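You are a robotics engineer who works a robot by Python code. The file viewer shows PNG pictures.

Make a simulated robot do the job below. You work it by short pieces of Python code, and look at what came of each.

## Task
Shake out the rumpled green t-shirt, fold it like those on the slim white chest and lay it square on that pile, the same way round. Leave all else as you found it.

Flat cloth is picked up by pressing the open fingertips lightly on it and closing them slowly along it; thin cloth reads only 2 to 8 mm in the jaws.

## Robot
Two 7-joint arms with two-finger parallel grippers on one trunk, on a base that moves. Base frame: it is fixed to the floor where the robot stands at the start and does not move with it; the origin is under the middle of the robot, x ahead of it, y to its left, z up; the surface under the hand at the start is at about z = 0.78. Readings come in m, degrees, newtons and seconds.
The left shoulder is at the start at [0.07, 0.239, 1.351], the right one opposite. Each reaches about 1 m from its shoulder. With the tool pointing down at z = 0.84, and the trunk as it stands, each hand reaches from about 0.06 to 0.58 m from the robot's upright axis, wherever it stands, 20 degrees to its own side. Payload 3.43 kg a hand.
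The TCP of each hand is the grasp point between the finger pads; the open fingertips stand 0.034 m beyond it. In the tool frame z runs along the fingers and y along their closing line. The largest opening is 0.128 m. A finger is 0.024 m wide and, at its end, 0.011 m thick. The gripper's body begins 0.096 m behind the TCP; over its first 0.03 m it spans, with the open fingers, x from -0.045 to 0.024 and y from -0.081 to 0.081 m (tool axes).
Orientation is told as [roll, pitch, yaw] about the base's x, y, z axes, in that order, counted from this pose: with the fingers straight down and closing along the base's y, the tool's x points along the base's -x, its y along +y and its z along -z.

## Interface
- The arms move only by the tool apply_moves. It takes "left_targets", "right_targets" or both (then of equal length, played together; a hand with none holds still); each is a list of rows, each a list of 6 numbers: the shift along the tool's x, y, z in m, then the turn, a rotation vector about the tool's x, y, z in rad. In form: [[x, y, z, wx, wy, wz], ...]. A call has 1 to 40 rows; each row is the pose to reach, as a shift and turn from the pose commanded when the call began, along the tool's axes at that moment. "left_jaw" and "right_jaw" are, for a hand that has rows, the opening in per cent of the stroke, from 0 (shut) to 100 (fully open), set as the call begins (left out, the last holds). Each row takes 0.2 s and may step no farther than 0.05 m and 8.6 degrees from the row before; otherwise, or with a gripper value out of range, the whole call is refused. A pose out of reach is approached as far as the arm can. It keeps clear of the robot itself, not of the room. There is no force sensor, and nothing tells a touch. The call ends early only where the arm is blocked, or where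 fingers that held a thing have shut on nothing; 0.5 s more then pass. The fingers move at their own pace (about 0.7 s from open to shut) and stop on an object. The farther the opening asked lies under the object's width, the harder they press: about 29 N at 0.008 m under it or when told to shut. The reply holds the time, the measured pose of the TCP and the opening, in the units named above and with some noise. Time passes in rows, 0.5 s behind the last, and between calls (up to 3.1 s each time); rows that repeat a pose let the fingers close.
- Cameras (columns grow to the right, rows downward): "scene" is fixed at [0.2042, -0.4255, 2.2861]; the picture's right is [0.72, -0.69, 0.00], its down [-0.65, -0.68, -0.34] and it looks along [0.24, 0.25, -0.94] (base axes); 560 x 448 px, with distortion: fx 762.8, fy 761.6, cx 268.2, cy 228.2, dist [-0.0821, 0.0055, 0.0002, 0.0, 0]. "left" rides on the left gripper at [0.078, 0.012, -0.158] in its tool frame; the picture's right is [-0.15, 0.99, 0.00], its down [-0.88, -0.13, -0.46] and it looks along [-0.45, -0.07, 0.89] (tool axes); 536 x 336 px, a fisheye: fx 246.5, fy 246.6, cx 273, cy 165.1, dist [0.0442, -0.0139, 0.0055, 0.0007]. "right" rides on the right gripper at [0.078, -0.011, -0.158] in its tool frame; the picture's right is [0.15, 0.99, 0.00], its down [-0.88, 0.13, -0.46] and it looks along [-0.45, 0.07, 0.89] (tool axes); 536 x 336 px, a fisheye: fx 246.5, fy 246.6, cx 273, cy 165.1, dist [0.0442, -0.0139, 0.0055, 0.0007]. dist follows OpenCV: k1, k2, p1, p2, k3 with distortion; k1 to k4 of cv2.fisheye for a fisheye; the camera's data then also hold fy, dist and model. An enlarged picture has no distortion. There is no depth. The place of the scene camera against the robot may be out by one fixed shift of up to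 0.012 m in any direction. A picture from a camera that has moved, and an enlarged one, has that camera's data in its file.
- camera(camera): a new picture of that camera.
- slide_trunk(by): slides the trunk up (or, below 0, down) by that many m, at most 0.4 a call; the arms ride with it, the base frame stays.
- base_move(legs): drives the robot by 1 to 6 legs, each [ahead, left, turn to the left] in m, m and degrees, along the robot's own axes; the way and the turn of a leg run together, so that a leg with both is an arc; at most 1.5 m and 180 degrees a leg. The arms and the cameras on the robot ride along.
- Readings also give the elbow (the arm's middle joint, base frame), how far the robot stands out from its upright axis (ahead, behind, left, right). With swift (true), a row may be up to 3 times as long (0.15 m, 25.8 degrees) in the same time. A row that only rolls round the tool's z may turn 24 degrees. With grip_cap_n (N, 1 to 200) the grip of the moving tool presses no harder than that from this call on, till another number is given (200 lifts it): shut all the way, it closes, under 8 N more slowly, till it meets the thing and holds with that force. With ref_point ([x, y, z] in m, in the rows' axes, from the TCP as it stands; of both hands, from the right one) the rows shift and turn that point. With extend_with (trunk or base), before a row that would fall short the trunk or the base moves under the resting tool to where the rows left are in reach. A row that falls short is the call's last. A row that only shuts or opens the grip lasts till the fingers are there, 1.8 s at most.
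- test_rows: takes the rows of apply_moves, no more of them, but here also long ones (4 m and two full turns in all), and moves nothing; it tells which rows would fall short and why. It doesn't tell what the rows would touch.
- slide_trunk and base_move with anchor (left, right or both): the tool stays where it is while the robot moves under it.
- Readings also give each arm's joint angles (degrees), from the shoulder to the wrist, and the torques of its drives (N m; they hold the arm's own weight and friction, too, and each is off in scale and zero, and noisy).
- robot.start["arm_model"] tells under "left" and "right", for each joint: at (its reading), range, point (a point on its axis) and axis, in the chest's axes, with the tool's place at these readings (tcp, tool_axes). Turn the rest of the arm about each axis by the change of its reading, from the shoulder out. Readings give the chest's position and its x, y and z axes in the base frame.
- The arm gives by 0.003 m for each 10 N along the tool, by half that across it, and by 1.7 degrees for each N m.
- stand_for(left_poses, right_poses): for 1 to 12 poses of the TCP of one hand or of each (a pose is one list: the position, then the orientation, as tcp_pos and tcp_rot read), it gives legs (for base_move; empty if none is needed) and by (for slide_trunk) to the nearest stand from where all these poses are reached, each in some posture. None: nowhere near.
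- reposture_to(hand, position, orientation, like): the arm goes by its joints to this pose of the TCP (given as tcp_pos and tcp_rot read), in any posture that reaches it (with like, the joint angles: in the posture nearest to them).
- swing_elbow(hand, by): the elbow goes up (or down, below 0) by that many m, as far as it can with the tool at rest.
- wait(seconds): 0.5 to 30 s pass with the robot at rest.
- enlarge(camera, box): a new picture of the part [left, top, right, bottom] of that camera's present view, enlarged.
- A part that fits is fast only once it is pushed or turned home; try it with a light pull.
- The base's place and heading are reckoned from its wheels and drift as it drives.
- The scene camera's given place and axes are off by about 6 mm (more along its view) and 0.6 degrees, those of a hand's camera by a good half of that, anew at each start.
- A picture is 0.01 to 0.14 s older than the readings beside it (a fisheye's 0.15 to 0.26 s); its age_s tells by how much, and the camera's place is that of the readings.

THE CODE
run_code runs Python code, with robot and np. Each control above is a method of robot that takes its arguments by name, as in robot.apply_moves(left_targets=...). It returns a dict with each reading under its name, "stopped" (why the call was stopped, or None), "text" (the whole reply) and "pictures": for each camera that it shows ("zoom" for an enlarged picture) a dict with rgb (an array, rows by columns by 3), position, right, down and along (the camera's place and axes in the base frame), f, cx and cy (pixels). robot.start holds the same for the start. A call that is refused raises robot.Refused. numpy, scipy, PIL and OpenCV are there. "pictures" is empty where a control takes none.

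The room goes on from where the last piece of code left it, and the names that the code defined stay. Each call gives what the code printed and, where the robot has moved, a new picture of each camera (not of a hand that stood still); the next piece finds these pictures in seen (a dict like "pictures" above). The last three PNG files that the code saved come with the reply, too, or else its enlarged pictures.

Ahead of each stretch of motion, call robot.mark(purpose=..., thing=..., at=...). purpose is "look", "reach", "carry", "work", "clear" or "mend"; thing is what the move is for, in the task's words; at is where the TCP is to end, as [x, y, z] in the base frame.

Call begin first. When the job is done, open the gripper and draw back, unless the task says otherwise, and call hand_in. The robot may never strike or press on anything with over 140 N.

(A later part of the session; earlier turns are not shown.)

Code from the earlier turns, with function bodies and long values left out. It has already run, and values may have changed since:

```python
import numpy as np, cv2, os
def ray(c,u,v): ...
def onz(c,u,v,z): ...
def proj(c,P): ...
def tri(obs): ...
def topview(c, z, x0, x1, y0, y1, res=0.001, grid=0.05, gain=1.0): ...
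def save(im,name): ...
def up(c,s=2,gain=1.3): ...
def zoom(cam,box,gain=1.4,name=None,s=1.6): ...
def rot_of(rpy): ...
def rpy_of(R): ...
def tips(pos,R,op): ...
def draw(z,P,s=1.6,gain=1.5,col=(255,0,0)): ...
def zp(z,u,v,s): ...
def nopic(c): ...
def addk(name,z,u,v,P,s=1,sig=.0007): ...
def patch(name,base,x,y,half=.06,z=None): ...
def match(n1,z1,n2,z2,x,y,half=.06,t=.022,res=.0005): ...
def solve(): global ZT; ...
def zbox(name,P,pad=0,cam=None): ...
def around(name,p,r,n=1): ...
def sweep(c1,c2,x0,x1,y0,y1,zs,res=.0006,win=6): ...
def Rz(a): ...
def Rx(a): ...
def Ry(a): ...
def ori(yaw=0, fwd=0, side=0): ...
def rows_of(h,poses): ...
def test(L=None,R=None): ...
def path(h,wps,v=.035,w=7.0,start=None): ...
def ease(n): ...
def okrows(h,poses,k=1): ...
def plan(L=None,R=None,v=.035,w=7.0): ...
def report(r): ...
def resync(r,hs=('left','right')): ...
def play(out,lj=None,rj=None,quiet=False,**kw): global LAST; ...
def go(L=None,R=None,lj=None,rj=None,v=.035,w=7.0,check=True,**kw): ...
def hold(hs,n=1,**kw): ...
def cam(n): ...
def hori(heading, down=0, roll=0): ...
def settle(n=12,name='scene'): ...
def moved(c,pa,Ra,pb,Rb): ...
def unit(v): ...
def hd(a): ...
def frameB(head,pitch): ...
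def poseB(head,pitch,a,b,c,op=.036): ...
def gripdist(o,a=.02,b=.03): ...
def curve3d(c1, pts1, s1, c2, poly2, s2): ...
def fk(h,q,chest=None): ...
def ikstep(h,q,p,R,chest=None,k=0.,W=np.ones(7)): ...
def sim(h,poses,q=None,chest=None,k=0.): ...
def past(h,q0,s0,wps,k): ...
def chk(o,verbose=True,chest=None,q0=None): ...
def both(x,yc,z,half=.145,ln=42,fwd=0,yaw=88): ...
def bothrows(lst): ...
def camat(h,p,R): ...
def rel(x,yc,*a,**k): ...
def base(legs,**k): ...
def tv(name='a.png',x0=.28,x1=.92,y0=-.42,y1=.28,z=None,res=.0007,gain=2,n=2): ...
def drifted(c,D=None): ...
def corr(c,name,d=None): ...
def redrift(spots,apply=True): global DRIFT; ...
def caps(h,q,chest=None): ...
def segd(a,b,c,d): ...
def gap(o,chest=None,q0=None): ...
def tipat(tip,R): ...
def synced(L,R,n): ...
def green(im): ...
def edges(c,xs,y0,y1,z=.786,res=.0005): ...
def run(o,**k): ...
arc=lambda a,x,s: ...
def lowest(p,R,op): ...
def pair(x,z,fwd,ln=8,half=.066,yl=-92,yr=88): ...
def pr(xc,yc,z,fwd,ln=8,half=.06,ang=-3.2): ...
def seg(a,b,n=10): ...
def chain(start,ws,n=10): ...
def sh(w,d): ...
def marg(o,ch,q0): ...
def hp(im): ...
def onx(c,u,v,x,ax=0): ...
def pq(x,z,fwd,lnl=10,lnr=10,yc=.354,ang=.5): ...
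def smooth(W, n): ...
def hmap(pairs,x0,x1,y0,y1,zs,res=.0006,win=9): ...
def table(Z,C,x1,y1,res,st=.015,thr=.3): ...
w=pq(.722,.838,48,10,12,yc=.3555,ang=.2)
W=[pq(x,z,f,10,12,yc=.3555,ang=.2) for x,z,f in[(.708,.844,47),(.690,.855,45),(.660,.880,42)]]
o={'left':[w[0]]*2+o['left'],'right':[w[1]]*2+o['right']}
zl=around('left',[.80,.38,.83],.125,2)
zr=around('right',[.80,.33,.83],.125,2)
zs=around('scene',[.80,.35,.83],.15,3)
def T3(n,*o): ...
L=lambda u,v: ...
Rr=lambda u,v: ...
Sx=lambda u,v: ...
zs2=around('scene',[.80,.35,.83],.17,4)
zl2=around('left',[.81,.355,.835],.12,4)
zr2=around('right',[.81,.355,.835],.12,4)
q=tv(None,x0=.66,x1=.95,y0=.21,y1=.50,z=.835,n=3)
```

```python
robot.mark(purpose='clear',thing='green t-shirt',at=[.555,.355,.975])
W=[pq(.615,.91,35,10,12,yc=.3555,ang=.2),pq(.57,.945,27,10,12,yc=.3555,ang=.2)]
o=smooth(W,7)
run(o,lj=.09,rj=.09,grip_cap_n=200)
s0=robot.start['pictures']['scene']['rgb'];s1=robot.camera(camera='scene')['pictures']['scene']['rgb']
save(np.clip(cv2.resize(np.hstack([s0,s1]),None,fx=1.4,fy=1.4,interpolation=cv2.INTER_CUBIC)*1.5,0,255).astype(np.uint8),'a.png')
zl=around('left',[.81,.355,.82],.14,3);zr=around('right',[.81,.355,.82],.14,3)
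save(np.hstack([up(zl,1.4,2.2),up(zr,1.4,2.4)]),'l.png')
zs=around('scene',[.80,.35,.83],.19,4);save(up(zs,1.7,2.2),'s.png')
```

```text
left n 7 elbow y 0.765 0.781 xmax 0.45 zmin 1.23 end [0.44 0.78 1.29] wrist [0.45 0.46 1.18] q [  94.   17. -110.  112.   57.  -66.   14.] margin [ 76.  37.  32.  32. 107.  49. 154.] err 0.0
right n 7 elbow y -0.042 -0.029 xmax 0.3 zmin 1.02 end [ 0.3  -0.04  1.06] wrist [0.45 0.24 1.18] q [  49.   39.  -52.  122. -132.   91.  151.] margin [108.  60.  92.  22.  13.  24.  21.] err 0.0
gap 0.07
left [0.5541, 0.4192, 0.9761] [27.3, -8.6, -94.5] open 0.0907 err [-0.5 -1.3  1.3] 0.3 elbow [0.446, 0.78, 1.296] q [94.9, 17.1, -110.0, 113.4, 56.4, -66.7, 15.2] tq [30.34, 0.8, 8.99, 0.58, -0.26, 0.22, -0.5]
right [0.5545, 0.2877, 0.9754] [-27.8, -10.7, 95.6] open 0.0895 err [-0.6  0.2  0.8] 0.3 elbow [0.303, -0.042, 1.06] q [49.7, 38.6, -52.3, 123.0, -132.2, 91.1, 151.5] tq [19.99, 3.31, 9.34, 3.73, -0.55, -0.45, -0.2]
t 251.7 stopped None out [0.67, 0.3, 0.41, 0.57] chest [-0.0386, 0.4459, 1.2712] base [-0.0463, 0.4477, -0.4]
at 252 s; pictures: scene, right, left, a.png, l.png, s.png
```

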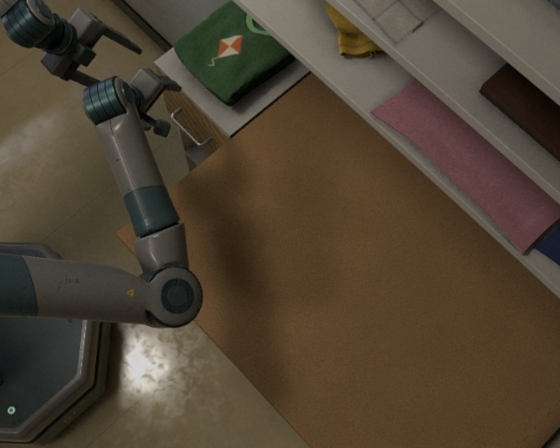

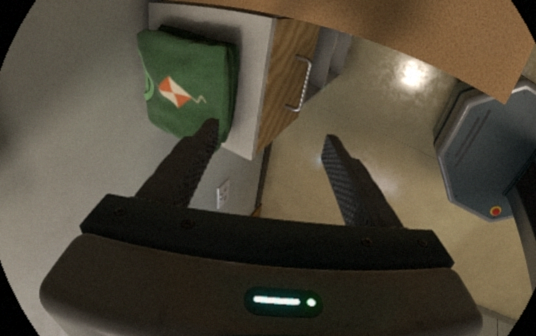

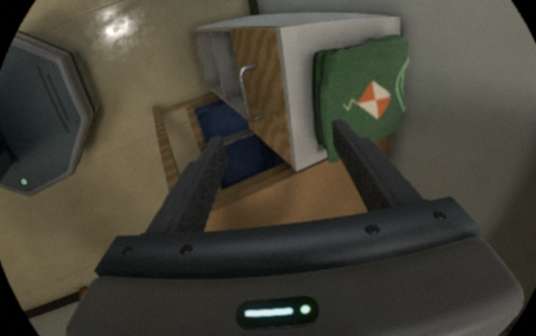

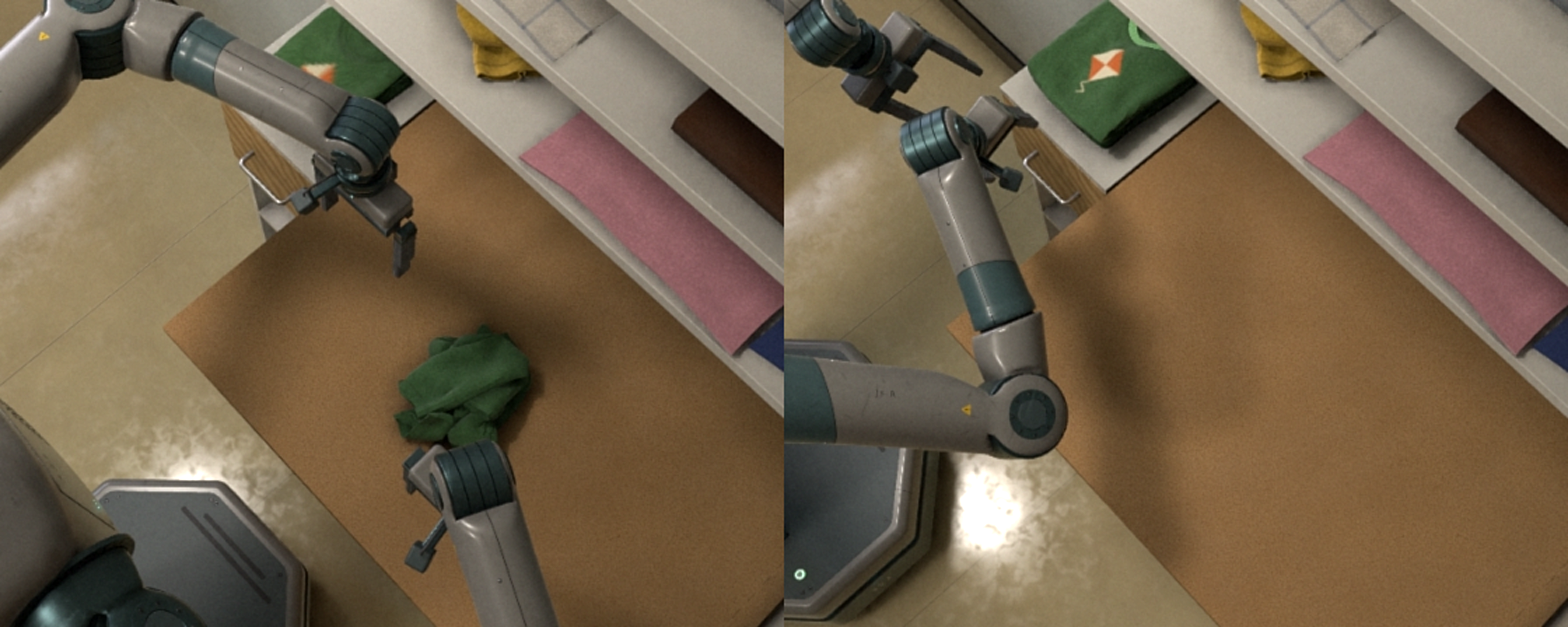

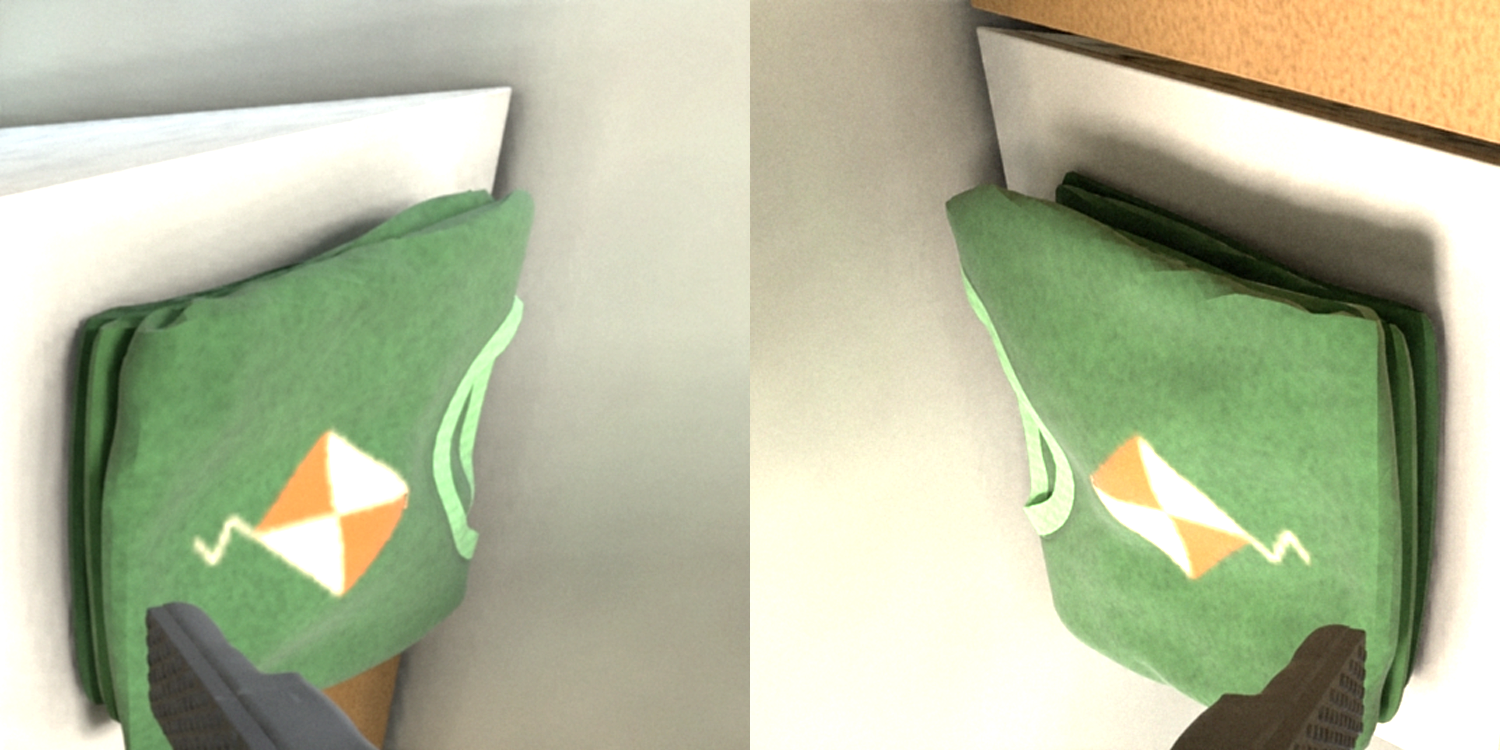

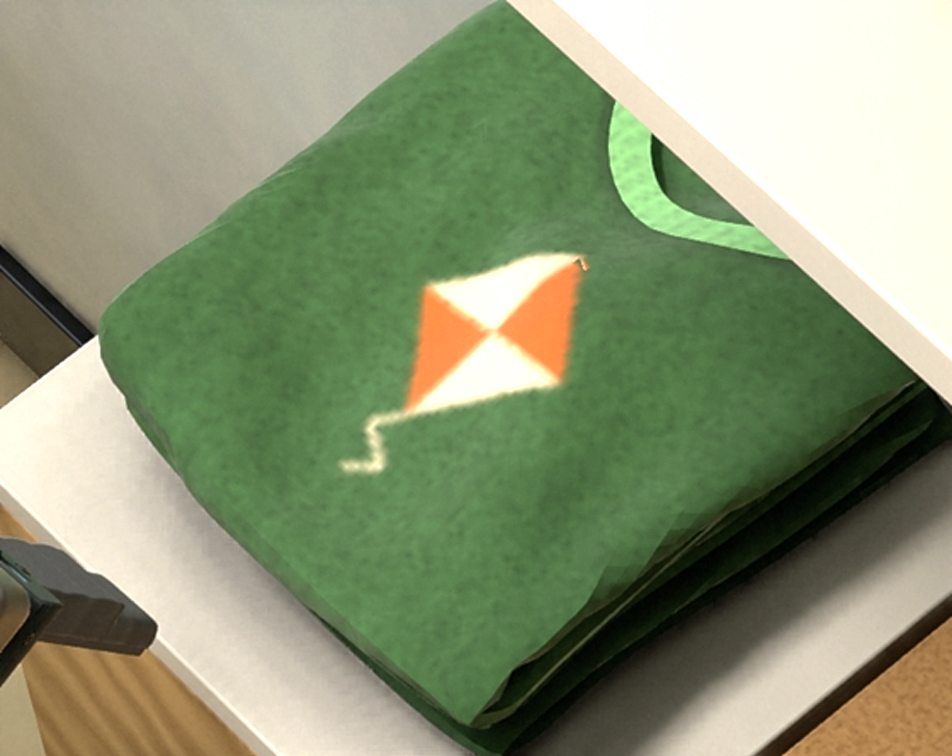

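Request:
hand_in()

```text
Handed in.
```

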